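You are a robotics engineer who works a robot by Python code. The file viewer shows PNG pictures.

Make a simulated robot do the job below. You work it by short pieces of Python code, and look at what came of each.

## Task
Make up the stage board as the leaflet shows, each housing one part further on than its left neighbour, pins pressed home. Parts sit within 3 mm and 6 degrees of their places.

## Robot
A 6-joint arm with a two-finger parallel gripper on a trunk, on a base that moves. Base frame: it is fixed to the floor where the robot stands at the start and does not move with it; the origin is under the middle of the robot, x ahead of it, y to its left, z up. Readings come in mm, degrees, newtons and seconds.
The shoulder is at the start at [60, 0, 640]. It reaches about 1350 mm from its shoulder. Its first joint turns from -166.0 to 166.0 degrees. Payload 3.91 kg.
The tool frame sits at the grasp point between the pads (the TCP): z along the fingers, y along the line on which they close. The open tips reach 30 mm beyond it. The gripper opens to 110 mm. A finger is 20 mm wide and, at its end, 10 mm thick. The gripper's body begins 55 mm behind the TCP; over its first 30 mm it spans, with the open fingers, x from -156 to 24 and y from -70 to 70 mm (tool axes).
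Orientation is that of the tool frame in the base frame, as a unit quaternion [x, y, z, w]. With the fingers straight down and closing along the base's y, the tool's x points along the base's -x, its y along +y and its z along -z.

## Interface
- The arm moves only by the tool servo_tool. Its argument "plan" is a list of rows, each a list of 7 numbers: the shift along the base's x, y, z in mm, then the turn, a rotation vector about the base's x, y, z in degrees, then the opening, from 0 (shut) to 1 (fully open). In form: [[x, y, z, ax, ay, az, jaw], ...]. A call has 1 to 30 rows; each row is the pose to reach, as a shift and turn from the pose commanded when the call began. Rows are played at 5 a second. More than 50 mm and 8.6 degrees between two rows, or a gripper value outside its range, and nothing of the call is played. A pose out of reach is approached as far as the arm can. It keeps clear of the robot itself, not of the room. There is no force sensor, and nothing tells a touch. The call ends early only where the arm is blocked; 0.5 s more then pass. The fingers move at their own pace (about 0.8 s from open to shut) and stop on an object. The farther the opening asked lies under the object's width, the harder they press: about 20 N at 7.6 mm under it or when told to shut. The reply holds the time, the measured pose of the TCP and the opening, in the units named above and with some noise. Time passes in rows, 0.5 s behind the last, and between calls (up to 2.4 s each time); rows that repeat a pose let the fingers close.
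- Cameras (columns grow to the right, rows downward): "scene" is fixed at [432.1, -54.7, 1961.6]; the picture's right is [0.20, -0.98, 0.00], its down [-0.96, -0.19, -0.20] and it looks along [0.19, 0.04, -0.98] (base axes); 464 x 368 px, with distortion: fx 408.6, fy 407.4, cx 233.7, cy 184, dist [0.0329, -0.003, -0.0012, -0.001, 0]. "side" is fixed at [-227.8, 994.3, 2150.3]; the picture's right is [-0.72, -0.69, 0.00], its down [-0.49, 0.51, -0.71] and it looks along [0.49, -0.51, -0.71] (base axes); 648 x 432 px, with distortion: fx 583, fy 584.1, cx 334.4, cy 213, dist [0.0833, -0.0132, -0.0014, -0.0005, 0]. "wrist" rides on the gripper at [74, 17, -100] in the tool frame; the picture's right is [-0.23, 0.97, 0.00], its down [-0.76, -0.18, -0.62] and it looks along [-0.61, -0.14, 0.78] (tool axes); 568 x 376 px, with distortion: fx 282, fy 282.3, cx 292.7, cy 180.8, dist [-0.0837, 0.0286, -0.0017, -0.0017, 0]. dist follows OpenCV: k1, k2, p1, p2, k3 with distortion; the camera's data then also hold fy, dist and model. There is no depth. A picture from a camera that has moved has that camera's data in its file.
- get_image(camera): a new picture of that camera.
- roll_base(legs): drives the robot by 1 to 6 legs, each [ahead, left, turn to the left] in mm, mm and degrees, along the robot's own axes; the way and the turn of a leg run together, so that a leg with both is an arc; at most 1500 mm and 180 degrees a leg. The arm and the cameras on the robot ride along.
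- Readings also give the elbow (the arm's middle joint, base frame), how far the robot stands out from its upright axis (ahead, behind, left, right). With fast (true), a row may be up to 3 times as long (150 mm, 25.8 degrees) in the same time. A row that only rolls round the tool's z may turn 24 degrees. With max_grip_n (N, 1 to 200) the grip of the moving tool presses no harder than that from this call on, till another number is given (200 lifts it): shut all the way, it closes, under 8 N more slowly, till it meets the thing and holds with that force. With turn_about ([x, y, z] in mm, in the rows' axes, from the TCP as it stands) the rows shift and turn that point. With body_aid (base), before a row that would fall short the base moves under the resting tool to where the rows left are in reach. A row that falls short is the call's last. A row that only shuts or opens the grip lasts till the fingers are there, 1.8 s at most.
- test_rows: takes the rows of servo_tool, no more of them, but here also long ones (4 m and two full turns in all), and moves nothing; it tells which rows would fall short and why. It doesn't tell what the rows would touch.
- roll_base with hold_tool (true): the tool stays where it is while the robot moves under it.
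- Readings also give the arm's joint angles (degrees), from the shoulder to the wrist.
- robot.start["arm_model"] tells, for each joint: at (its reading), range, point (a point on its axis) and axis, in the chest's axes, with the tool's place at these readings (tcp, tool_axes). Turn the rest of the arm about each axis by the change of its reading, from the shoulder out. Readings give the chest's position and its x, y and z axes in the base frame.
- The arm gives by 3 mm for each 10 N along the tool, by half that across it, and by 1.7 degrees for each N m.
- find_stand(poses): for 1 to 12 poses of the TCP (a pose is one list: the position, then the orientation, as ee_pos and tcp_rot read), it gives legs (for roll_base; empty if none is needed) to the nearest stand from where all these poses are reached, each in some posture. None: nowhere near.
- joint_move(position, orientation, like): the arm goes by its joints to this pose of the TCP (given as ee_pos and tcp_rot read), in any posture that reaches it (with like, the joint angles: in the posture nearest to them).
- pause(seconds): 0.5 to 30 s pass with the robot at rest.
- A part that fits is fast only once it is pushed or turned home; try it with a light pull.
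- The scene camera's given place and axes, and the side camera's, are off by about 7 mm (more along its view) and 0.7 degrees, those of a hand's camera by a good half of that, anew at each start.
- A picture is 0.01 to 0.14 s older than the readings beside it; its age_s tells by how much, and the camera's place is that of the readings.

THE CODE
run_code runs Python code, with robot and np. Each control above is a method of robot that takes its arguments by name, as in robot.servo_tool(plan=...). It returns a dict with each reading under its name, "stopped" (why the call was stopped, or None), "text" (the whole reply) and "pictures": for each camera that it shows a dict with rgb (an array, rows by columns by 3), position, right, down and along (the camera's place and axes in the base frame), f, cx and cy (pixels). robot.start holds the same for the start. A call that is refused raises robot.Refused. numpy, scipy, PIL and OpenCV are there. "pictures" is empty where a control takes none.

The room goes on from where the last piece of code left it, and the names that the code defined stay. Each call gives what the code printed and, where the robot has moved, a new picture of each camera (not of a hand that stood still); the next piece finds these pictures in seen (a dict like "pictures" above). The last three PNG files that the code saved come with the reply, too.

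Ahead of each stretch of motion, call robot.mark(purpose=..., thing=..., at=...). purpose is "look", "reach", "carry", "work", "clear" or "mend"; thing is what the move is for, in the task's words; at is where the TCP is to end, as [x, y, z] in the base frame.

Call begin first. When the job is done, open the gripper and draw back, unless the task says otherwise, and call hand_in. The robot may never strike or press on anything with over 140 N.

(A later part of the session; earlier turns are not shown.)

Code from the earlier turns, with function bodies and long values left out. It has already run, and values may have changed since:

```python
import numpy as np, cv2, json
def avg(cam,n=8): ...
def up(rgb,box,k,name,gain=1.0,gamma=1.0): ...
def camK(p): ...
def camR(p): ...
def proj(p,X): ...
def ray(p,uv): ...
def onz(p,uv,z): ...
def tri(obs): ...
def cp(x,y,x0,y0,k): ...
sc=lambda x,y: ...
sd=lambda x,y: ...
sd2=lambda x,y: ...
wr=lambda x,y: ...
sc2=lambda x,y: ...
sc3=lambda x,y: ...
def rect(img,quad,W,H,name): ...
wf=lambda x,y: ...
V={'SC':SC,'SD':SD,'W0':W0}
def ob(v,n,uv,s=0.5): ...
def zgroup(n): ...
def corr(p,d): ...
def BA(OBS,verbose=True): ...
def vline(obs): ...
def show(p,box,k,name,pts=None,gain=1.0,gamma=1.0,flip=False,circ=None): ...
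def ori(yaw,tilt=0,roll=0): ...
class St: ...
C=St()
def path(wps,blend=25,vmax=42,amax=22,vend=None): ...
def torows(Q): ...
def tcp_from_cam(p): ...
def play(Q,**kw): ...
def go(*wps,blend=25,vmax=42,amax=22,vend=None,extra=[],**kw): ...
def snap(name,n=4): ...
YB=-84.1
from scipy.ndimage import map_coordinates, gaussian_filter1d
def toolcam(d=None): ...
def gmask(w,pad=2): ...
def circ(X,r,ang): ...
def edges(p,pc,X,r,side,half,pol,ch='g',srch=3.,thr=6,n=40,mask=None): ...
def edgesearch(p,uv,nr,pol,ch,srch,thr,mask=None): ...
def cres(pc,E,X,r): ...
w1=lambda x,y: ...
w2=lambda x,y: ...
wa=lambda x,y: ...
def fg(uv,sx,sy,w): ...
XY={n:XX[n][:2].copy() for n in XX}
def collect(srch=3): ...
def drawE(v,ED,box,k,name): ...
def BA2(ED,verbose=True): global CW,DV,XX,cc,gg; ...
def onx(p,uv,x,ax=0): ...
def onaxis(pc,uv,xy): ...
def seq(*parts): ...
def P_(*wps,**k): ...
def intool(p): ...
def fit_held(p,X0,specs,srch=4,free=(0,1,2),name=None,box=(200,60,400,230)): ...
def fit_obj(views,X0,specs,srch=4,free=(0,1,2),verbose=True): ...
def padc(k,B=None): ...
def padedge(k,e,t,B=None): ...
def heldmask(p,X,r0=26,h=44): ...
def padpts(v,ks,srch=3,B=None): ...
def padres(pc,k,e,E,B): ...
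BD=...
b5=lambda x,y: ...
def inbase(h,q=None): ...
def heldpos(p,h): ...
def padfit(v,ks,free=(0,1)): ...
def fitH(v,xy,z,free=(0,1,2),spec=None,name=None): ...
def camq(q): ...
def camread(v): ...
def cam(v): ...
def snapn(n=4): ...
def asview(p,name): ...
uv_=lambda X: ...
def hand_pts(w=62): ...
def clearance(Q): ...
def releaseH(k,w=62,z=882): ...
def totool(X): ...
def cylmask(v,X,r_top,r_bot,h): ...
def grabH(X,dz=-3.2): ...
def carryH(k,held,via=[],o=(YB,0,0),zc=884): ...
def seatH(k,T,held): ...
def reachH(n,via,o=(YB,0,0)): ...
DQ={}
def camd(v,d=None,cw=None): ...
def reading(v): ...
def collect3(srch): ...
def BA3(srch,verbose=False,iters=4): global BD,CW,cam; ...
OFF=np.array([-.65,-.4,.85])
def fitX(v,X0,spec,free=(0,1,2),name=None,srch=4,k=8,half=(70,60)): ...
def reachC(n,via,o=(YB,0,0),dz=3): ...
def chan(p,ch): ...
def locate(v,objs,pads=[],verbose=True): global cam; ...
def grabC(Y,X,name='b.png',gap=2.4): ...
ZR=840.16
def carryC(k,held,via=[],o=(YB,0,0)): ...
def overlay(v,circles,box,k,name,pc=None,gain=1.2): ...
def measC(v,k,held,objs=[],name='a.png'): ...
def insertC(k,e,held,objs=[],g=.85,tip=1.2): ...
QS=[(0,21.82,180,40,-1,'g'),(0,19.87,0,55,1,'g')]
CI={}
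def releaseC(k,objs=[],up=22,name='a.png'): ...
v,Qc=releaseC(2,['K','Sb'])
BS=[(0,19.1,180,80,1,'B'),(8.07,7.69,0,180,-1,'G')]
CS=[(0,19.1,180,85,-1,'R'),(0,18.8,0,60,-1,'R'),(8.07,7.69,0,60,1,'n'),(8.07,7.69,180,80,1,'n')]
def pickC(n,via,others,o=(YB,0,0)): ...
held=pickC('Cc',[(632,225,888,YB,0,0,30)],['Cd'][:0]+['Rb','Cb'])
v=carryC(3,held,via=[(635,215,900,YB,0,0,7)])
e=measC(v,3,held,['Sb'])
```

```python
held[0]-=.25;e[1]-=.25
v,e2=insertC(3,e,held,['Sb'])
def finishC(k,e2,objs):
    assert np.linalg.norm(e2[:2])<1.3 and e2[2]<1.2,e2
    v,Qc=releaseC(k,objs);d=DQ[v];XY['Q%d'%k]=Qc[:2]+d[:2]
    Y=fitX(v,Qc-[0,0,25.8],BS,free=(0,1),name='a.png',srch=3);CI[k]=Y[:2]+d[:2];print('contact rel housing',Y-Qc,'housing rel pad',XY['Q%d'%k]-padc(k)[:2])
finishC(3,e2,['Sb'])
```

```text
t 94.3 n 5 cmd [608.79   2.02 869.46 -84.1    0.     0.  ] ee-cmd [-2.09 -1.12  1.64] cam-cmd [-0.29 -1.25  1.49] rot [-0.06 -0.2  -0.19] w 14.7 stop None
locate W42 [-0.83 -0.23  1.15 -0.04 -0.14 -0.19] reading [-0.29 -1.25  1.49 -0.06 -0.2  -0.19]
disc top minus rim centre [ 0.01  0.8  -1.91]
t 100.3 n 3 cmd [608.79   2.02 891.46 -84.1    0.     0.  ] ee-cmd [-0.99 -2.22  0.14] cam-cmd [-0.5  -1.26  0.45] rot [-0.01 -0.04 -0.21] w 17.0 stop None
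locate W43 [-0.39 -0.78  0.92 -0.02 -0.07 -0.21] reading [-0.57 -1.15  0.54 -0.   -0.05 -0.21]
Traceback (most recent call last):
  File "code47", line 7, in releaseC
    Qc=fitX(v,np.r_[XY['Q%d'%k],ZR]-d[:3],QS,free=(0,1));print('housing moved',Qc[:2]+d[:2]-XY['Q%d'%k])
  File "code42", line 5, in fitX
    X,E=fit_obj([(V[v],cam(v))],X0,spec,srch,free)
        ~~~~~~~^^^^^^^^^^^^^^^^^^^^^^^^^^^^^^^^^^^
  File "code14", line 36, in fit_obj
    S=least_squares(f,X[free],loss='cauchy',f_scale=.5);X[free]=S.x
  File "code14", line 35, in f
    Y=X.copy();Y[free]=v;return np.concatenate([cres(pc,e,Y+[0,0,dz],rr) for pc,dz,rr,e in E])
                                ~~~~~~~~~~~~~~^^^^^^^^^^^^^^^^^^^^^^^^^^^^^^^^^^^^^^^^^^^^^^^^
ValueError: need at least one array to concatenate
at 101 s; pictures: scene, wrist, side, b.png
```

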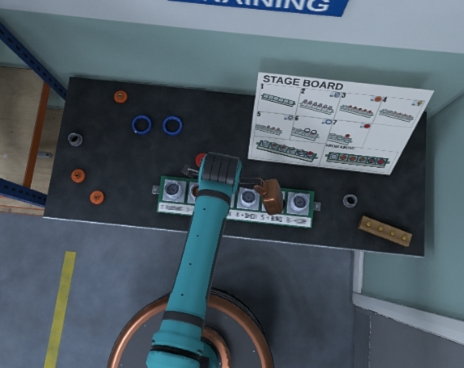

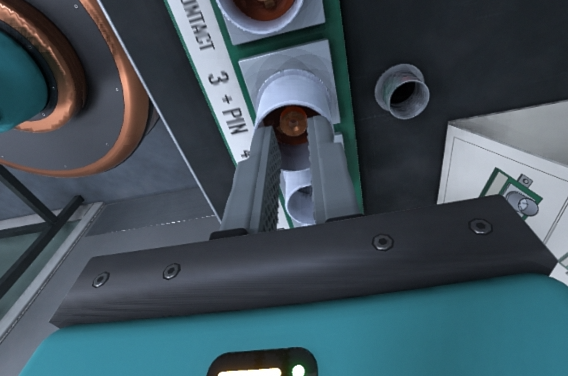

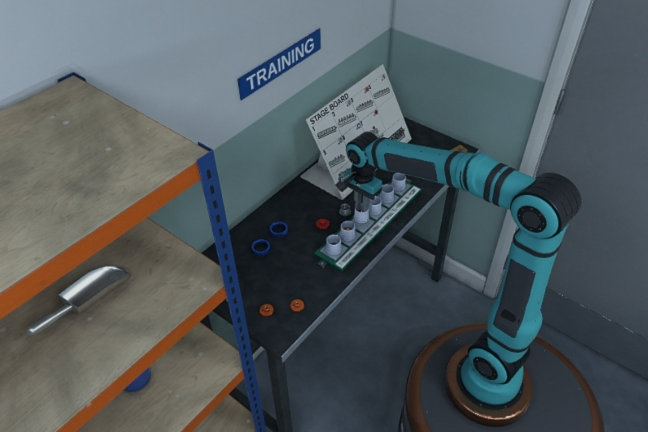

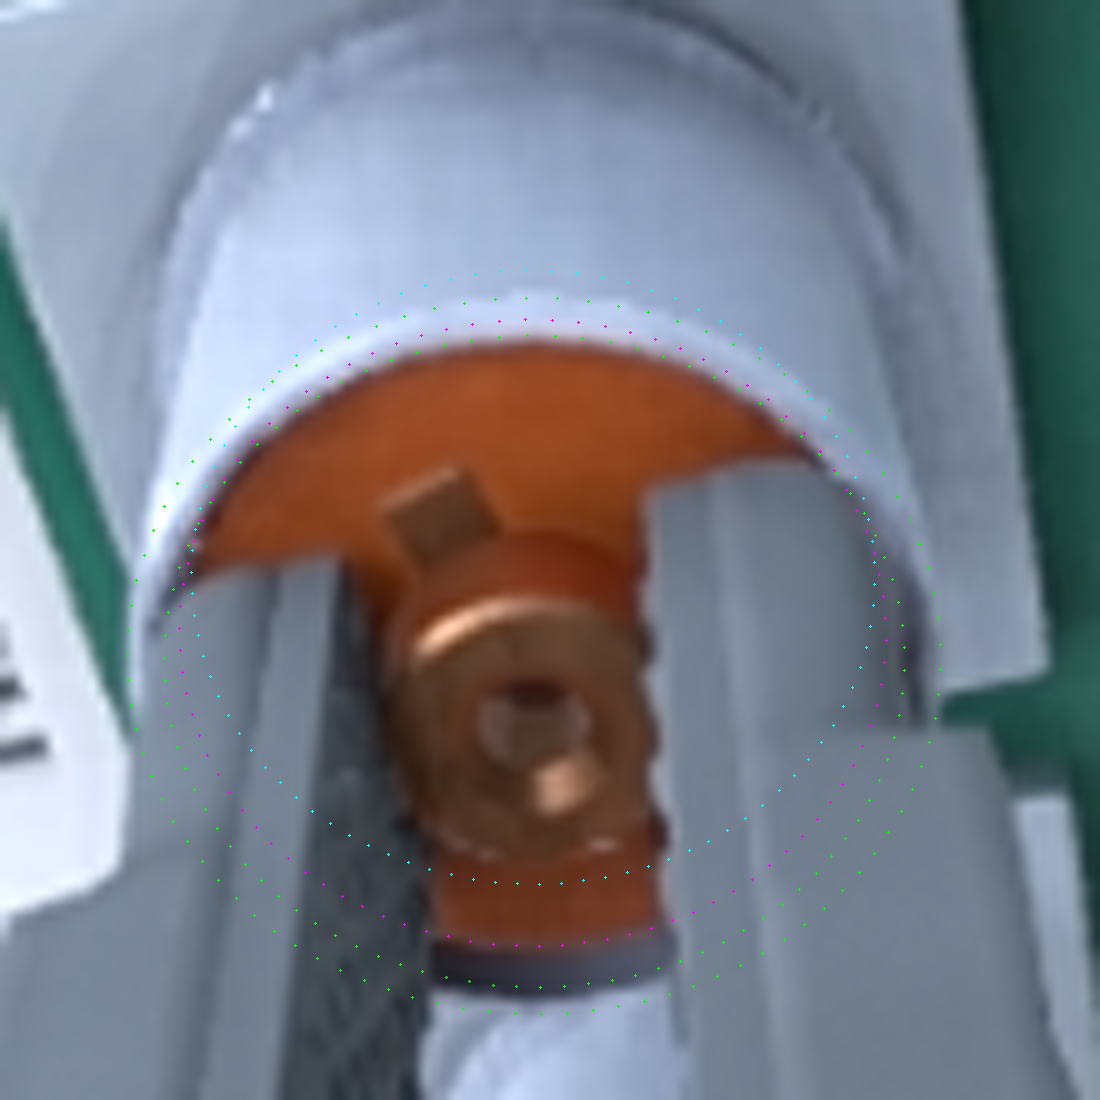

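```python
print(C.r['text'])
v=snapn(8);V[v]['mask']=cylmask(v,C.q[:3]-[0,0,29],23,26,44);d=locate(v,['Sb'],[2,3,4])
Y0=C.q[:3]-[0,0,29.3]
Y=fitX(v,Y0,[(0,19.87,0,55,1,'g'),(0,19.87,180,15,1,'g')],srch=4);print('rim in tool',totool(Y),'rim true',Y+d[:3],'pad',padc(3))
overlay(v,[(Y,19.87,(0,255,0)),(Y,21.82,(0,255,0)),(Y-[0,0,43.3],24.5,(255,0,255)),(Y-[0,0,17.8],7.69,(0,255,255)),(Y-[0,0,25.8],19.1,(255,255,0))],(235,55,355,185),9,'a.png')
S1,_=avg('side',8);a=np.linspace(0,6.28,24)
show(S1,(335,180,395,240),18,'b.png',proj(cam('SD'),np.vstack([circ(Y+d[:3]-[0,0,43.3],24.5,a)])),1.3,.8);
```

```text
time_s: 100.3
ee_pos: [607.8, -0.2, 891.6]
tcp_rot: [0.672, 0.741, 0.0, 0.0]
width: 17.0
joint angles: [-0.1, -3.2, 0.0, 112.3, -0.1, 70.8, 84.5]
elbow: [73.4, 0.4, 1235.5]
joints allow a turn about the tool's z of: [80.0, -250.0]
robot x, y, heading: [0.7, 1.3, -0.1]
stands out: [666.0, 305.0, 305.0, 305.0]
chest position: [61.3, -0.3, 639.2]
chest axes: [[1.0, 0.0, -0.0027], [0.0, 1.0, 0.0], [0.0027, 0.0, 1.0]]
locate W44 [-0.39 -0.77  0.9  -0.02 -0.07 -0.21] reading [-0.57 -1.15  0.54 -0.   -0.05 -0.21]
fit [609.04   2.27 864.45] n [33, 40] med 0.12 per [0.0, 0.0]
rim in tool [  0.23  -0.28 -27.01] rim true [608.66   1.5  865.35] pad [607.75   0.41 796.69]
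at 107 s; pictures: a.png, b.png
```

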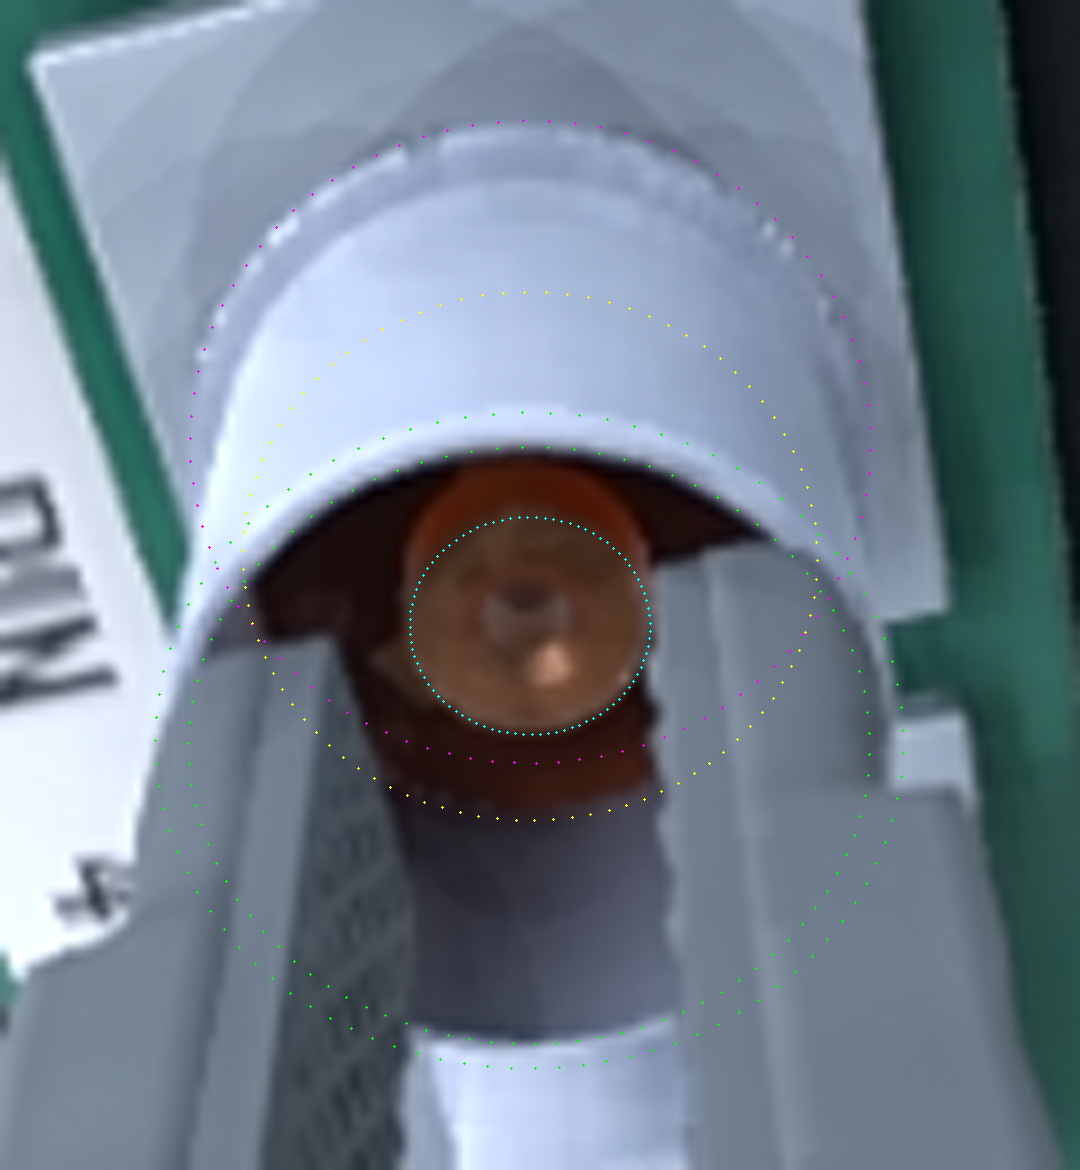

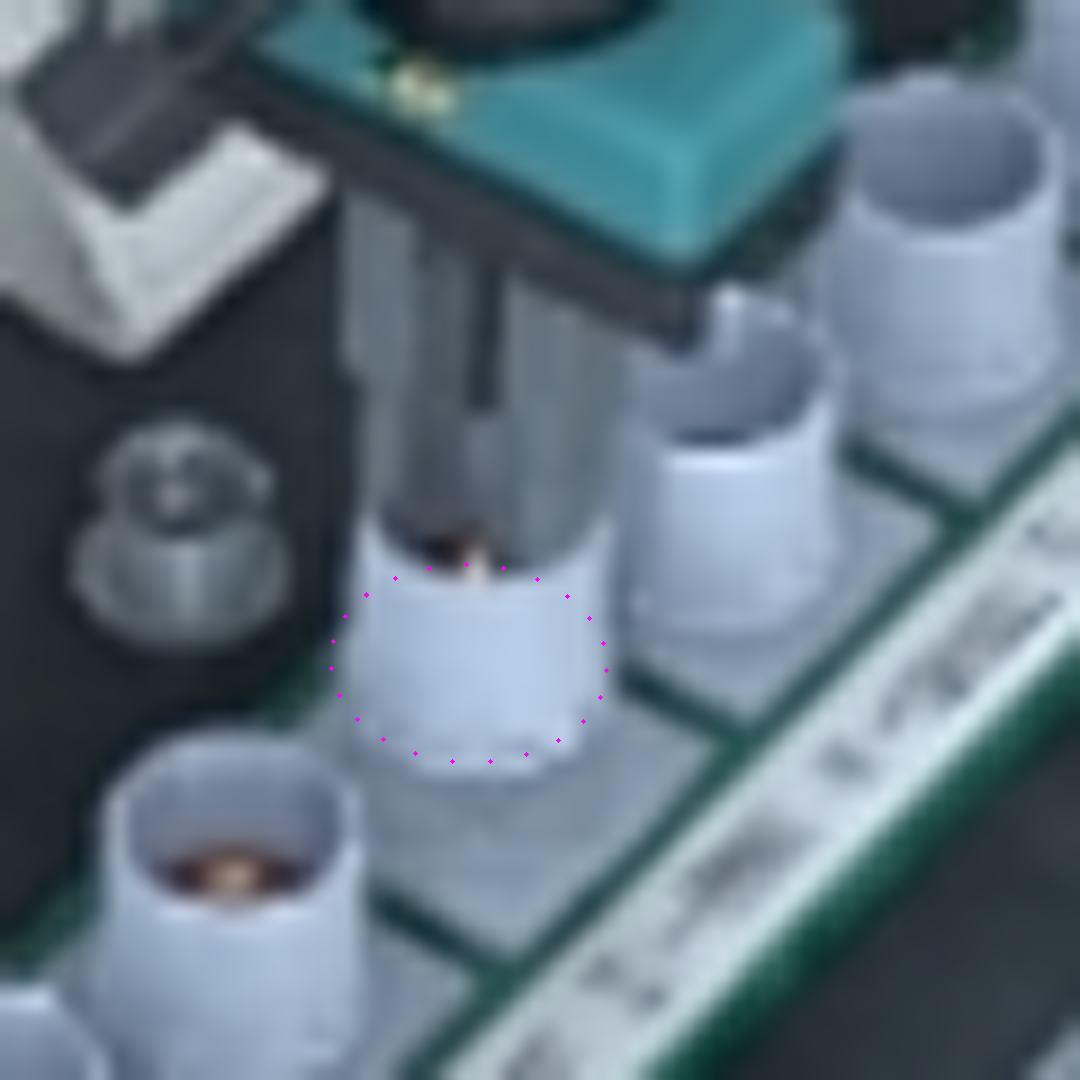

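```python
robot.mark(purpose='mend',thing='housing',at=[608,1,868])
x,y=C.q[0]-.7,C.q[1]-.8
play([np.array([x,y,z,YB,0,0,32]) for z in(888,881,875,871,868.8,868)])
v=snapn(2);V[v]['mask']=cylmask(v,C.q[:3]-[0,0,29],23,26,44);d=locate(v,['Sb'],[2,3,4])
Y=fitX(v,C.q[:3]-[0,0,28],[(0,20.05,0,55,1,'g'),(0,20.05,180,15,1,'g')],srch=4);print('rim in tool',totool(Y),'rim rel pad',Y+d[:3]-padc(3))
overlay(v,[(Y,20.05,(0,255,0)),(padc(3)-d[:3],24.5,(255,0,255))],(235,55,355,185),9,'a.png')
```

```text
t 108.8 n 6 cmd [608.09   1.22 868.   -84.1    0.     0.  ] ee-cmd [-2.29 -0.92  1.5 ] cam-cmd [-1.17 -1.19  2.36] rot [-0.08 -0.27 -0.11] w 17.4 stop None
locate W45 [-1.36 -0.43  2.08 -0.06 -0.19 -0.15] reading [-1.18 -1.2   2.37 -0.08 -0.26 -0.1 ]
fit [608.23   0.78 839.69] n [34, 40] med 0.12 per [-0.0, -0.0]
rim in tool [ -0.44  -0.1  -28.31] rim rel pad [-0.87 -0.06 45.08]
at 109 s; pictures: scene, wrist, side, a.png
```

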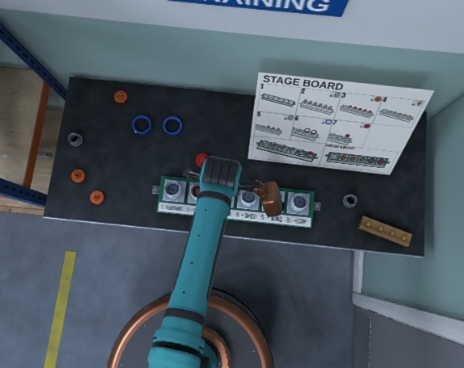

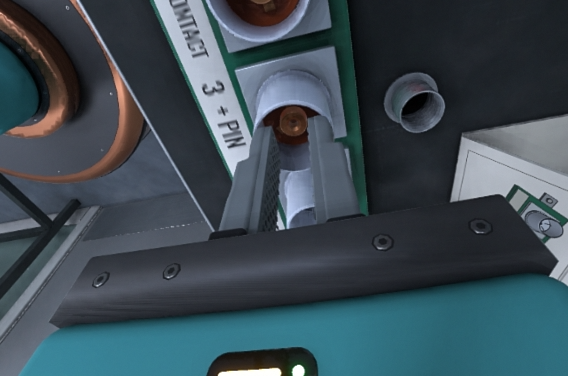

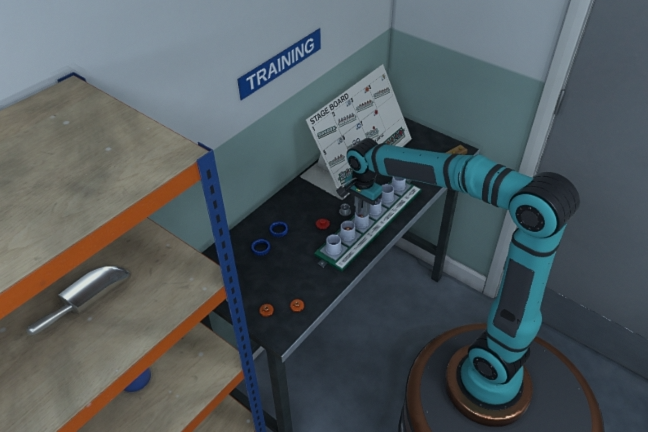

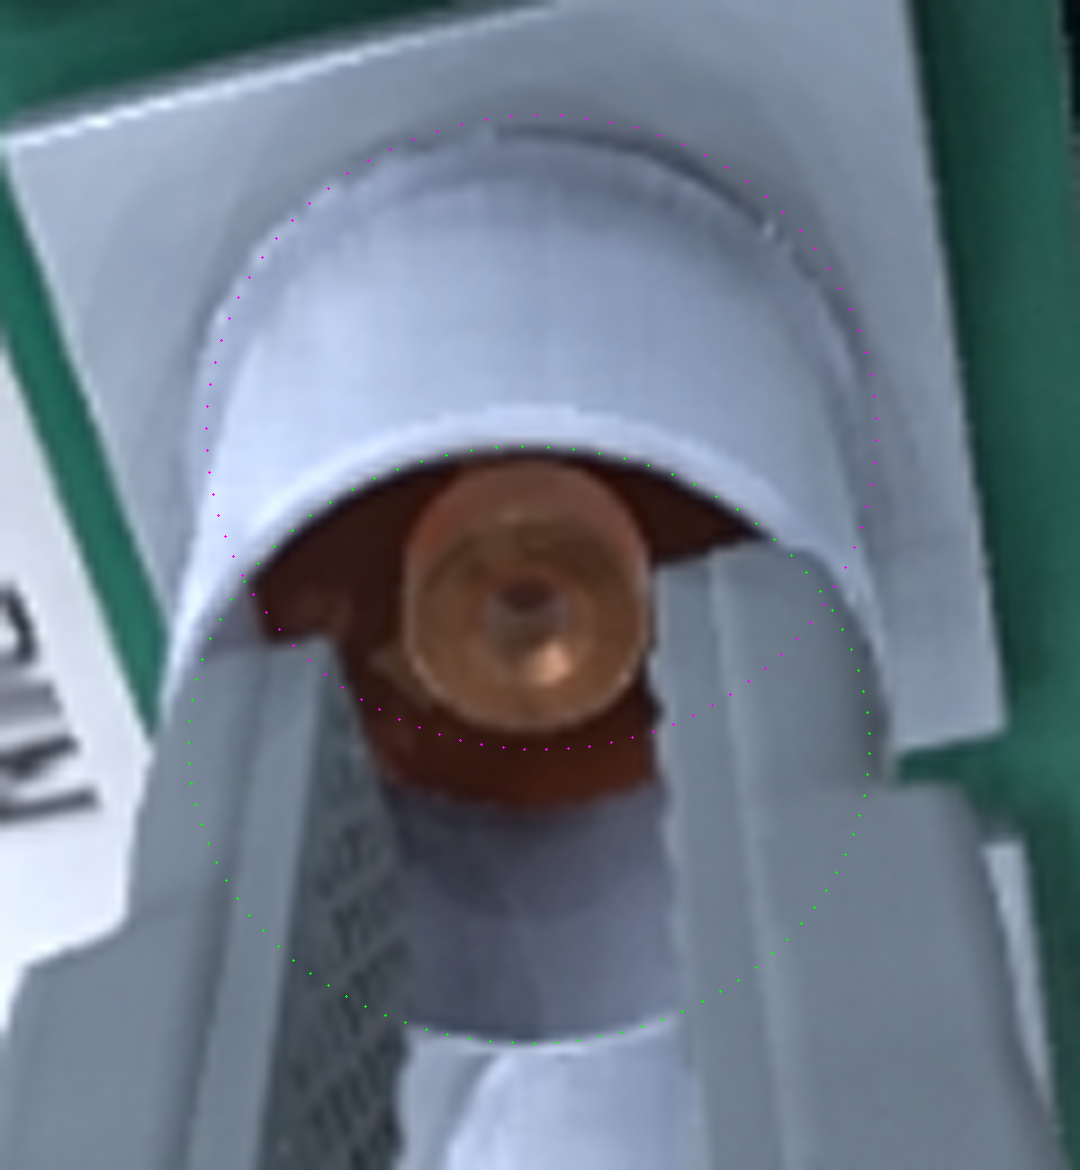

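```python
x,y=C.q[0]+.4,C.q[1]
play([np.array([x,y,866.6,YB,0,0,32]),np.array([x,y,866.6,YB,0,0,9])])
robot.mark(purpose='clear',thing='housing',at=[608,1,893])
play([np.array([x,y,z,YB,0,0,j]) for z,j in((872,9),(882,9),(890,12),(893,32))])
def checkC(k,objs):
    v=snapn();d=locate(v,objs,[j for j in(k-1,k,k+1) if 0<j<7])
    Qc=fitX(v,np.r_[XY['Q%d'%k],ZR]-d[:3],QS,free=(0,1));Qz=fitX(v,Qc,QS);print('housing moved',Qc[:2]+d[:2]-XY['Q%d'%k],'rim height',Qz[2]+d[2]-BD[5]);XY['Q%d'%k]=Qc[:2]+d[:2]
    Y=fitX(v,Qc-[0,0,25.8],BS,free=(0,1),name='a.png',srch=3);CI[k]=Y[:2]+d[:2];print('contact rel housing',Y-Qc,'housing rel pad',XY['Q%d'%k]-padc(k)[:2])
checkC(3,['Sb'])
```

```text
t 111.9 n 2 cmd [608.49   1.22 866.6  -84.1    0.     0.  ] ee-cmd [-1.39 -2.42  1.9 ] cam-cmd [-2.07 -0.97  1.21] rot [ 0.04 -0.2  -0.17] w 7.0 stop None
t 113.1 n 4 cmd [608.49   1.22 893.   -84.1    0.     0.  ] ee-cmd [-1.19  0.18  1.3 ] cam-cmd [ 0.29 -0.62  0.48] rot [ 0.02  0.01 -0.15] w 31.8 stop None
locate W46 [-0.65 -0.43  0.95 -0.   -0.02 -0.18] reading [ 0.29 -0.62  0.48  0.02  0.01 -0.15]
fit [607.52   0.33 839.21] n [36, 40] med 0.11 per [-0.11, -0.02]
fit [607.51   0.2  838.91] n [36, 40] med 0.12 per [0.01, -0.01]
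housing moved [-1.02 -1.3 ] rim height 43.167908597886026
fit [607.61   0.63 813.41] n [39, 38] med 0.25 per [-0.01, 0.51]
contact rel housing [  0.08   0.29 -25.8 ] housing rel pad [-0.87 -0.51]
at 113 s; pictures: scene, wrist, side, a.png
```

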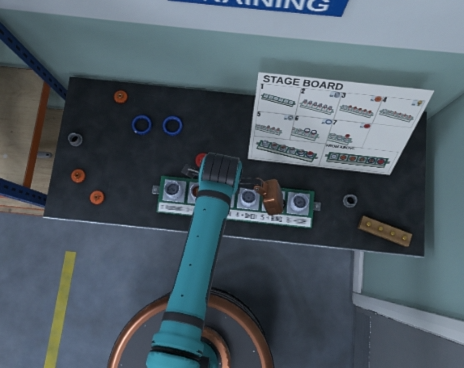

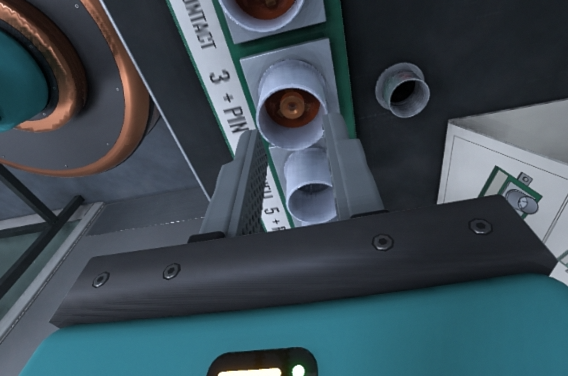

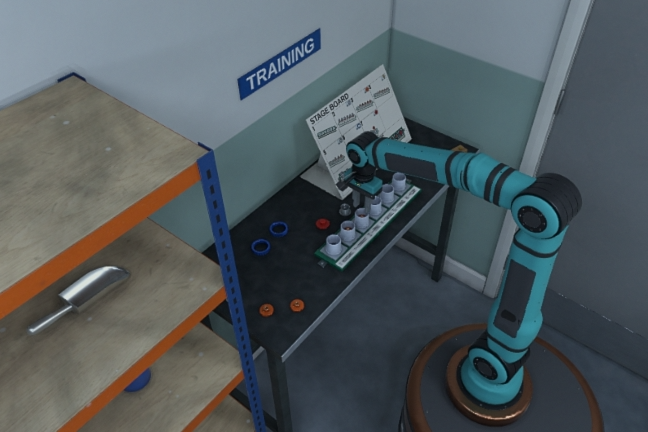

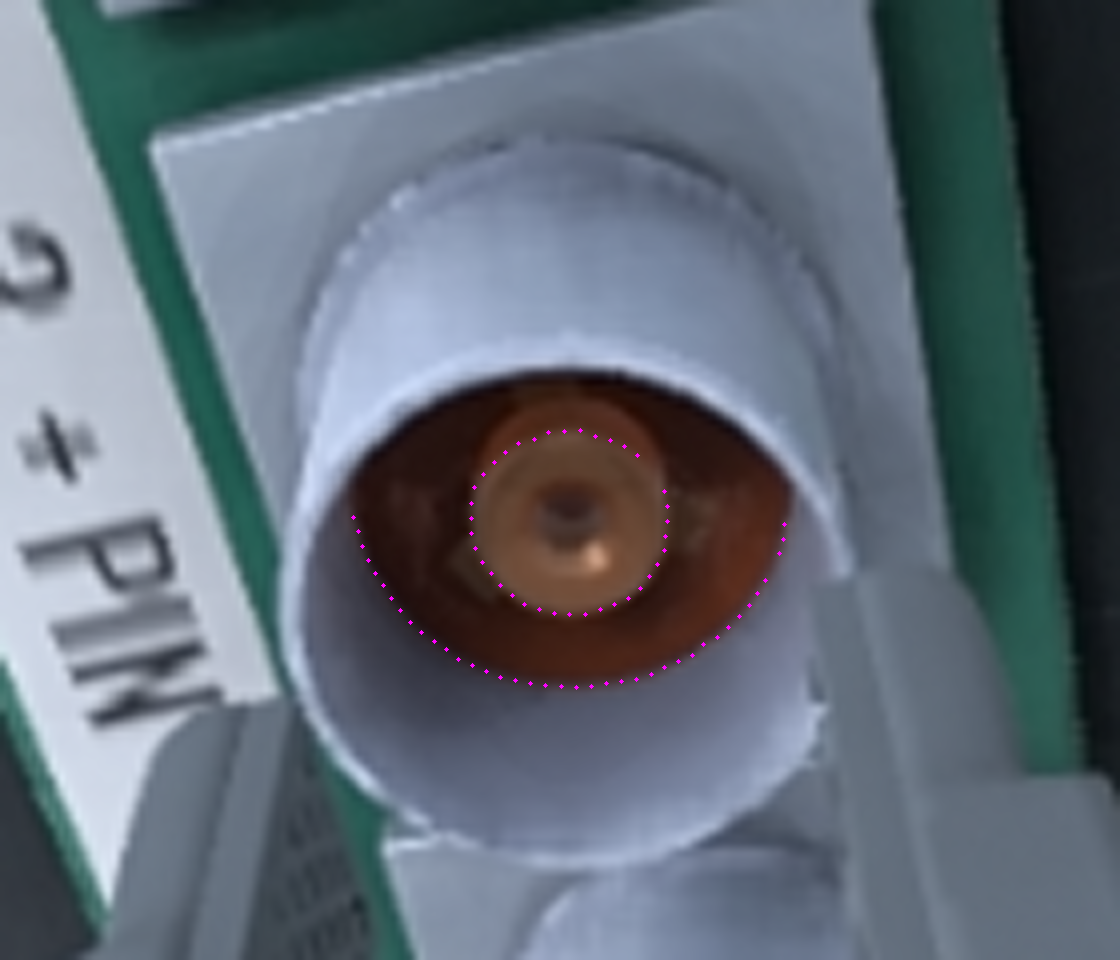

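```python
def finishC(k,e2,held,objs):
    tip=e2[2]+(-held[2]-30);print('tips over rim',tip)
    assert np.linalg.norm(e2[:2])<1.4 and e2[2]<3,e2
    x,y,z=C.q[:3];o=C.q[3:].copy();robot.mark(purpose='clear',thing='contact',at=[round(x),round(y),round(z)])
    Q=[np.array([x,y,z+2.8-tip,*o,7])]*2 if tip<1.8 else []
    z=Q[0][2] if Q else z
    r=play(Q+[np.array([x,y,z,*o,30])]);assert r['width']>26
    checkC(k,objs)
held=pickC('Cb',[(C.q[0]-3,C.q[1]+15,900,YB,0,0,30),(542,300,890,YB,0,0,30)],['Ca']);held[0]-=.25
v=carryC(4,held,via=[(552,270,900,YB,0,0,7)]);e=measC(v,4,held,['Sb'])
```

```text
{'wall': 277, 'rack': 101, 'rwall': 454, 'leaf': 128}
t 116.3 n 13 cmd [530.61 361.09 819.75 -84.1    0.     0.  ] ee-cmd [ 0.09  0.01 -0.35] cam-cmd [0.9  0.18 1.96] rot [ 0.17  0.19 -0.19] w 28.2 stop None
locate W47 [ 0.21  0.25  0.83  0.11  0.13 -0.14] reading [ 0.9   0.18  1.96  0.17  0.19 -0.19]
fit [529.84 360.75 784.37] n [19, 34, 39, 37] med 0.29 per [0.61, -0.11, 0.26, 0.1]
seen-map [-0.77 -0.34  0.02]
t 117.5 n 3 cmd [529.96 360.8  816.77 -84.1    0.     0.  ] ee-cmd [-0.66 -1.3   1.33] cam-cmd [-0.68 -0.67  1.34] rot [ 0.08  0.06 -0.24] w 14.4 stop None
locate W48 [-0.91 -0.73  1.11  0.05  0.04 -0.15] reading [-0.68 -0.67  1.34  0.08  0.06 -0.24]
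fit [529.82 361.57 784.23] n [6, 35, 27, 11] med 0.24 per [1.01, -0.13, 0.12, -0.37]
held [  0.78   0.05 -32.54]
{'wall': 276, 'rack': 102, 'rwall': 370, 'leaf': 129}
t 121.1 n 16 cmd [615.86 -70.56 881.35 -84.1    0.     0.  ] ee-cmd [-1.86 -0.84  1.25] cam-cmd [ 0.13 -1.89  1.01] rot [ 0.21  0.15 -0.26] w 14.3 stop None
locate W49 [-0.34 -0.93  0.4   0.13  0.11 -0.18] reading [ 0.13 -1.89  1.01  0.21  0.15 -0.26]
disc top minus rim centre [ 0.31 -0.53  9.05]
at 121 s; pictures: scene, wrist, side, c.png, a.png
```

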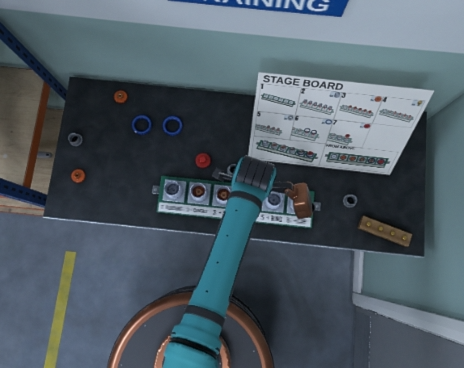

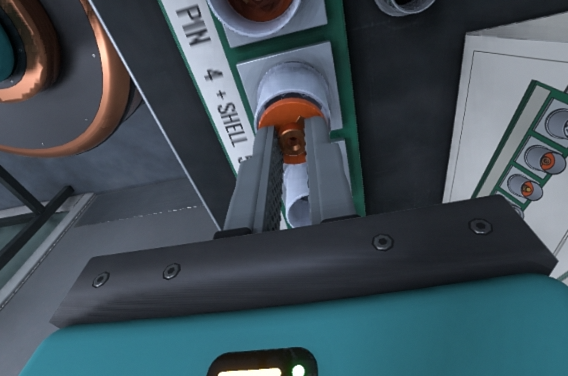

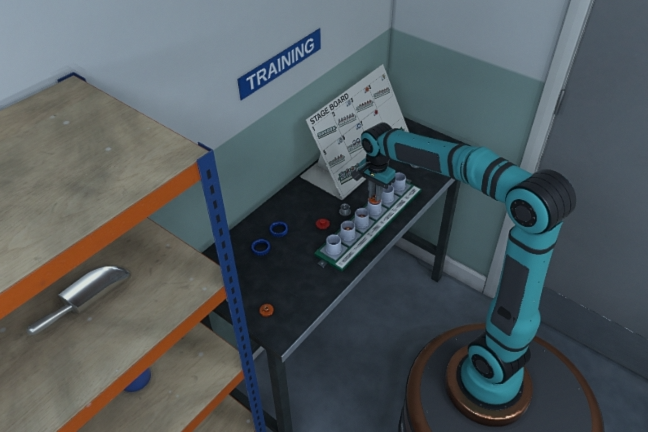

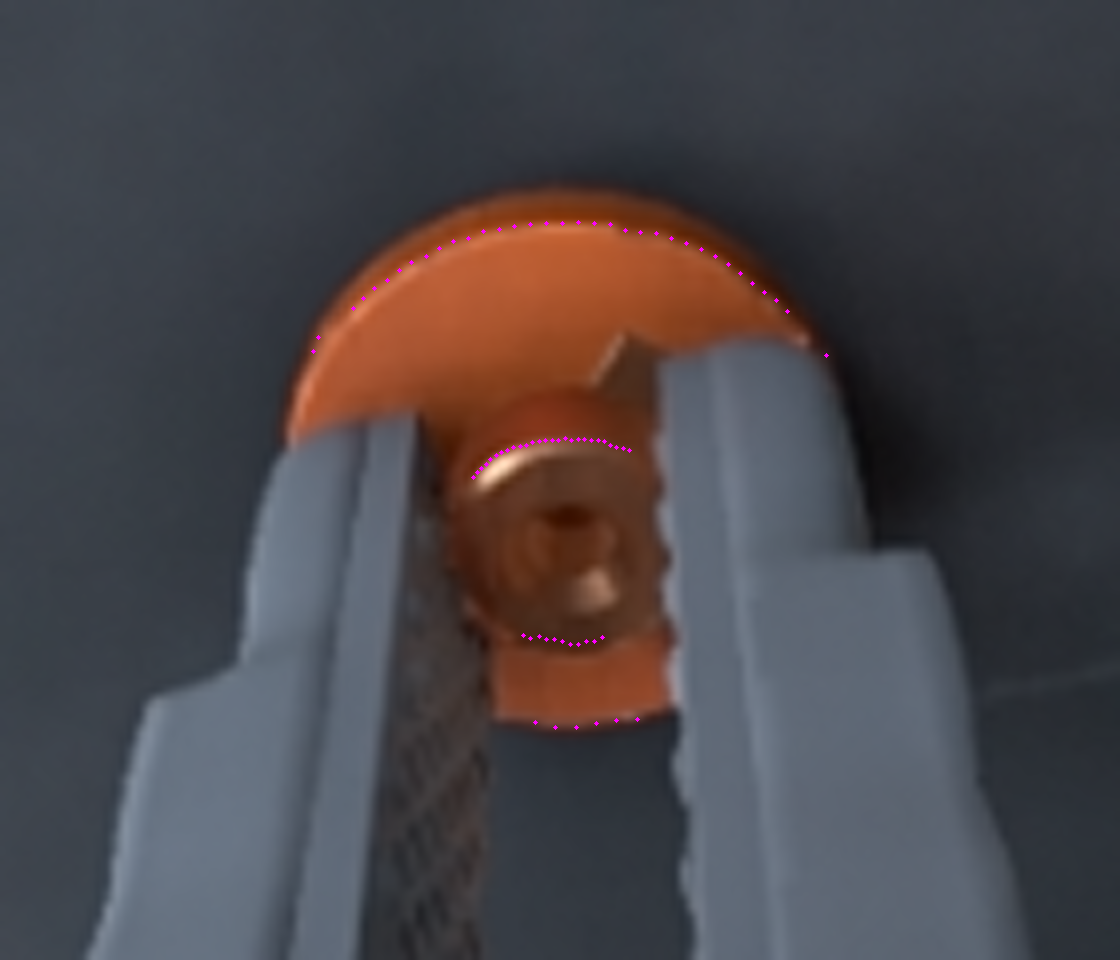

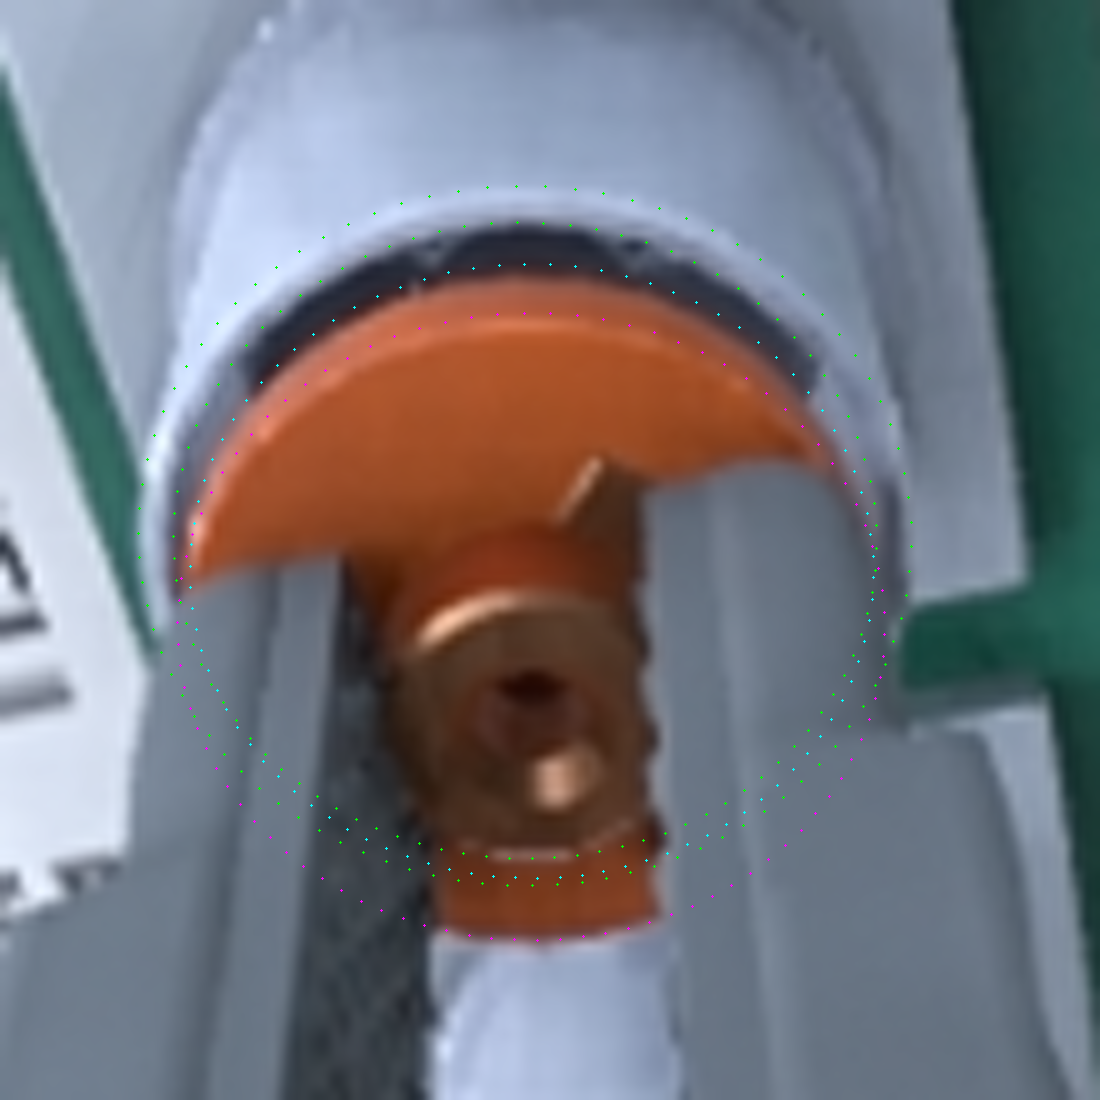

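```python
v,e2=insertC(4,e,held,['Sb'],g=.75,tip=2.9)
finishC(4,e2,held,['Sb'])
```

```text
t 122.8 n 5 cmd [615.62 -70.16 872.66 -84.1    0.     0.  ] ee-cmd [-1.62 -2.24  1.44] cam-cmd [-0.6  -2.01  0.37] rot [ 0.08  0.15 -0.31] w 14.3 stop None
locate W50 [-1.18 -1.55  0.44  0.04  0.12 -0.21] reading [-0.6  -2.01  0.37  0.08  0.15 -0.31]
disc top minus rim centre [-0.76 -0.75  0.4 ]
tips over rim 2.9357545696658462
t 123.3 n 1 cmd [615.62 -70.16 872.66 -84.1    0.     0.  ] ee-cmd [-1.92 -2.74  1.34] cam-cmd [-2.13 -1.64  0.21] rot [ 0.23 -0.17 -0.31] w 30.3 stop None
locate W51 [-1.16 -1.94  0.25  0.13 -0.12 -0.22] reading [-2.13 -1.64  0.21  0.23 -0.17 -0.31]
fit [615.94 -69.14 839.91] n [31, 37] med 0.13 per [0.12, 0.12]
fit [615.96 -69.03 840.12] n [31, 37] med 0.12 per [0.01, -0.01]
housing moved [-0.32 -0.65] rim height 43.677822388152435
fit [615.43 -68.91 814.11] n [33, 38] med 0.36 per [-0.11, 0.51]
contact rel housing [ -0.51   0.23 -25.8 ] housing rel pad [-0.32  0.24]
at 123 s; pictures: scene, wrist, side, b.png, a.png
```

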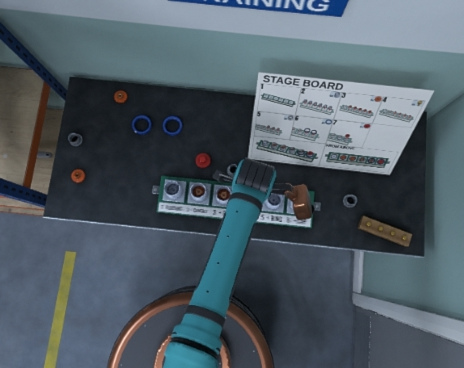

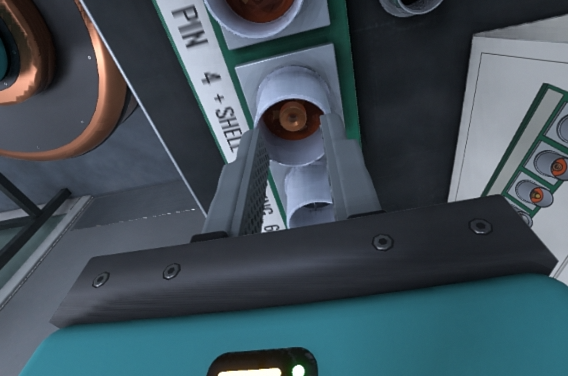

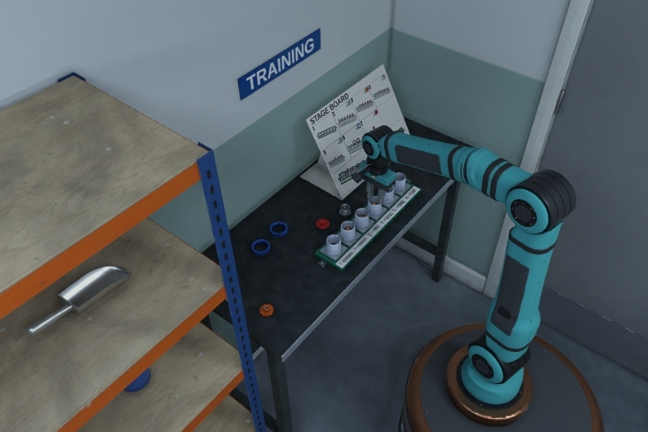

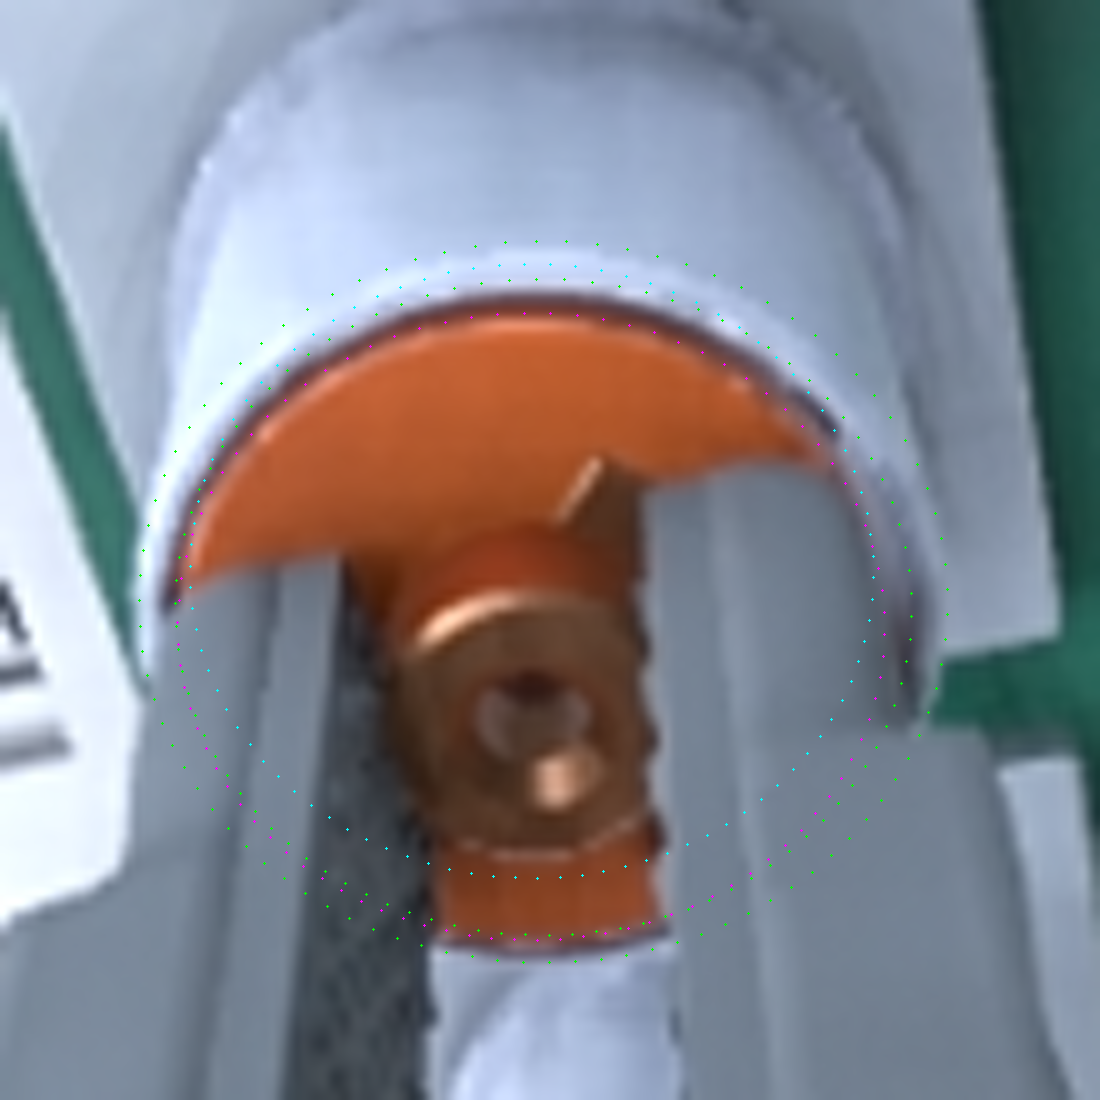

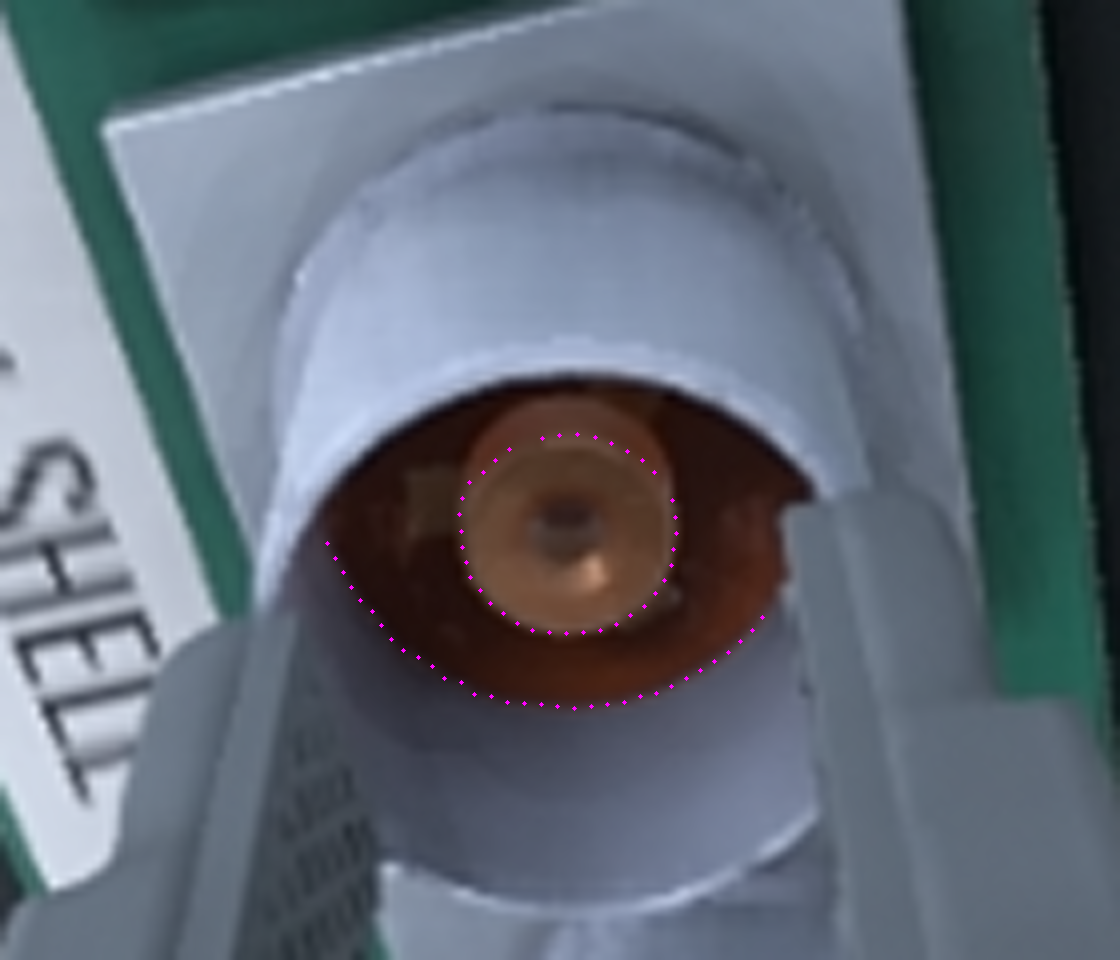

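```python
held=pickC('Ca',[(C.q[0],C.q[1],896,YB,0,0,30),(586,370,890,YB,0,0,30)],['Sa']);held[0]-=.25
v=carryC(5,held,via=[(590,330,900,YB,0,0,7)]);e=measC(v,5,held,[])
```

```text
{'wall': 255, 'rack': 36, 'rwall': 371, 'leaf': 120}
t 127.6 n 17 cmd [581.81 431.89 819.75 -84.1    0.     0.  ] ee-cmd [-2.81  0.61  1.45] cam-cmd [-0.37  1.41  2.13] rot [-0.16 -0.12 -0.21] w 28.5 stop None
locate W52 [-1.54  0.97  1.02 -0.1  -0.08 -0.15] reading [-0.37  1.41  2.13 -0.16 -0.12 -0.21]
fit [582.42 430.93 784.18] n [20, 30, 40, 32] med 0.26 per [0.31, -0.24, 0.13, -0.13]
seen-map [ 0.61 -0.96 -0.17]
t 128.7 n 3 cmd [582.33 431.07 816.61 -84.1    0.     0.  ] ee-cmd [-1.73 -0.87  0.19] cam-cmd [-1.61  0.08  1.84] rot [-0.19 -0.01 -0.22] w 14.7 stop None
locate W53 [-2.11 -0.36  1.52 -0.12 -0.   -0.14] reading [-1.61  0.08  1.84 -0.19 -0.01 -0.22]
fit [582.06 432.71 783.93] n [6, 35, 27, 13] med 0.37 per [0.81, -0.24, 0.13, -0.5]
held [  1.66   0.1  -32.68]
{'wall': 255, 'rack': 37, 'rwall': 297, 'leaf': 128}
t 133.7 n 19 cmd [ 623.75 -143.39  881.49  -84.1     0.      0.  ] ee-cmd [-0.85  0.09  1.81] cam-cmd [-1.05  1.18  1.67] rot [-0.1   0.11 -0.15] w 14.7 stop None
locate W54 [-0.58  0.92  0.99 -0.06  0.06 -0.11] reading [-1.05  1.18  1.67 -0.1   0.11 -0.15]
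disc top minus rim centre [0.07 1.32 9.64]
at 134 s; pictures: scene, wrist, side, c.png, a.png
```

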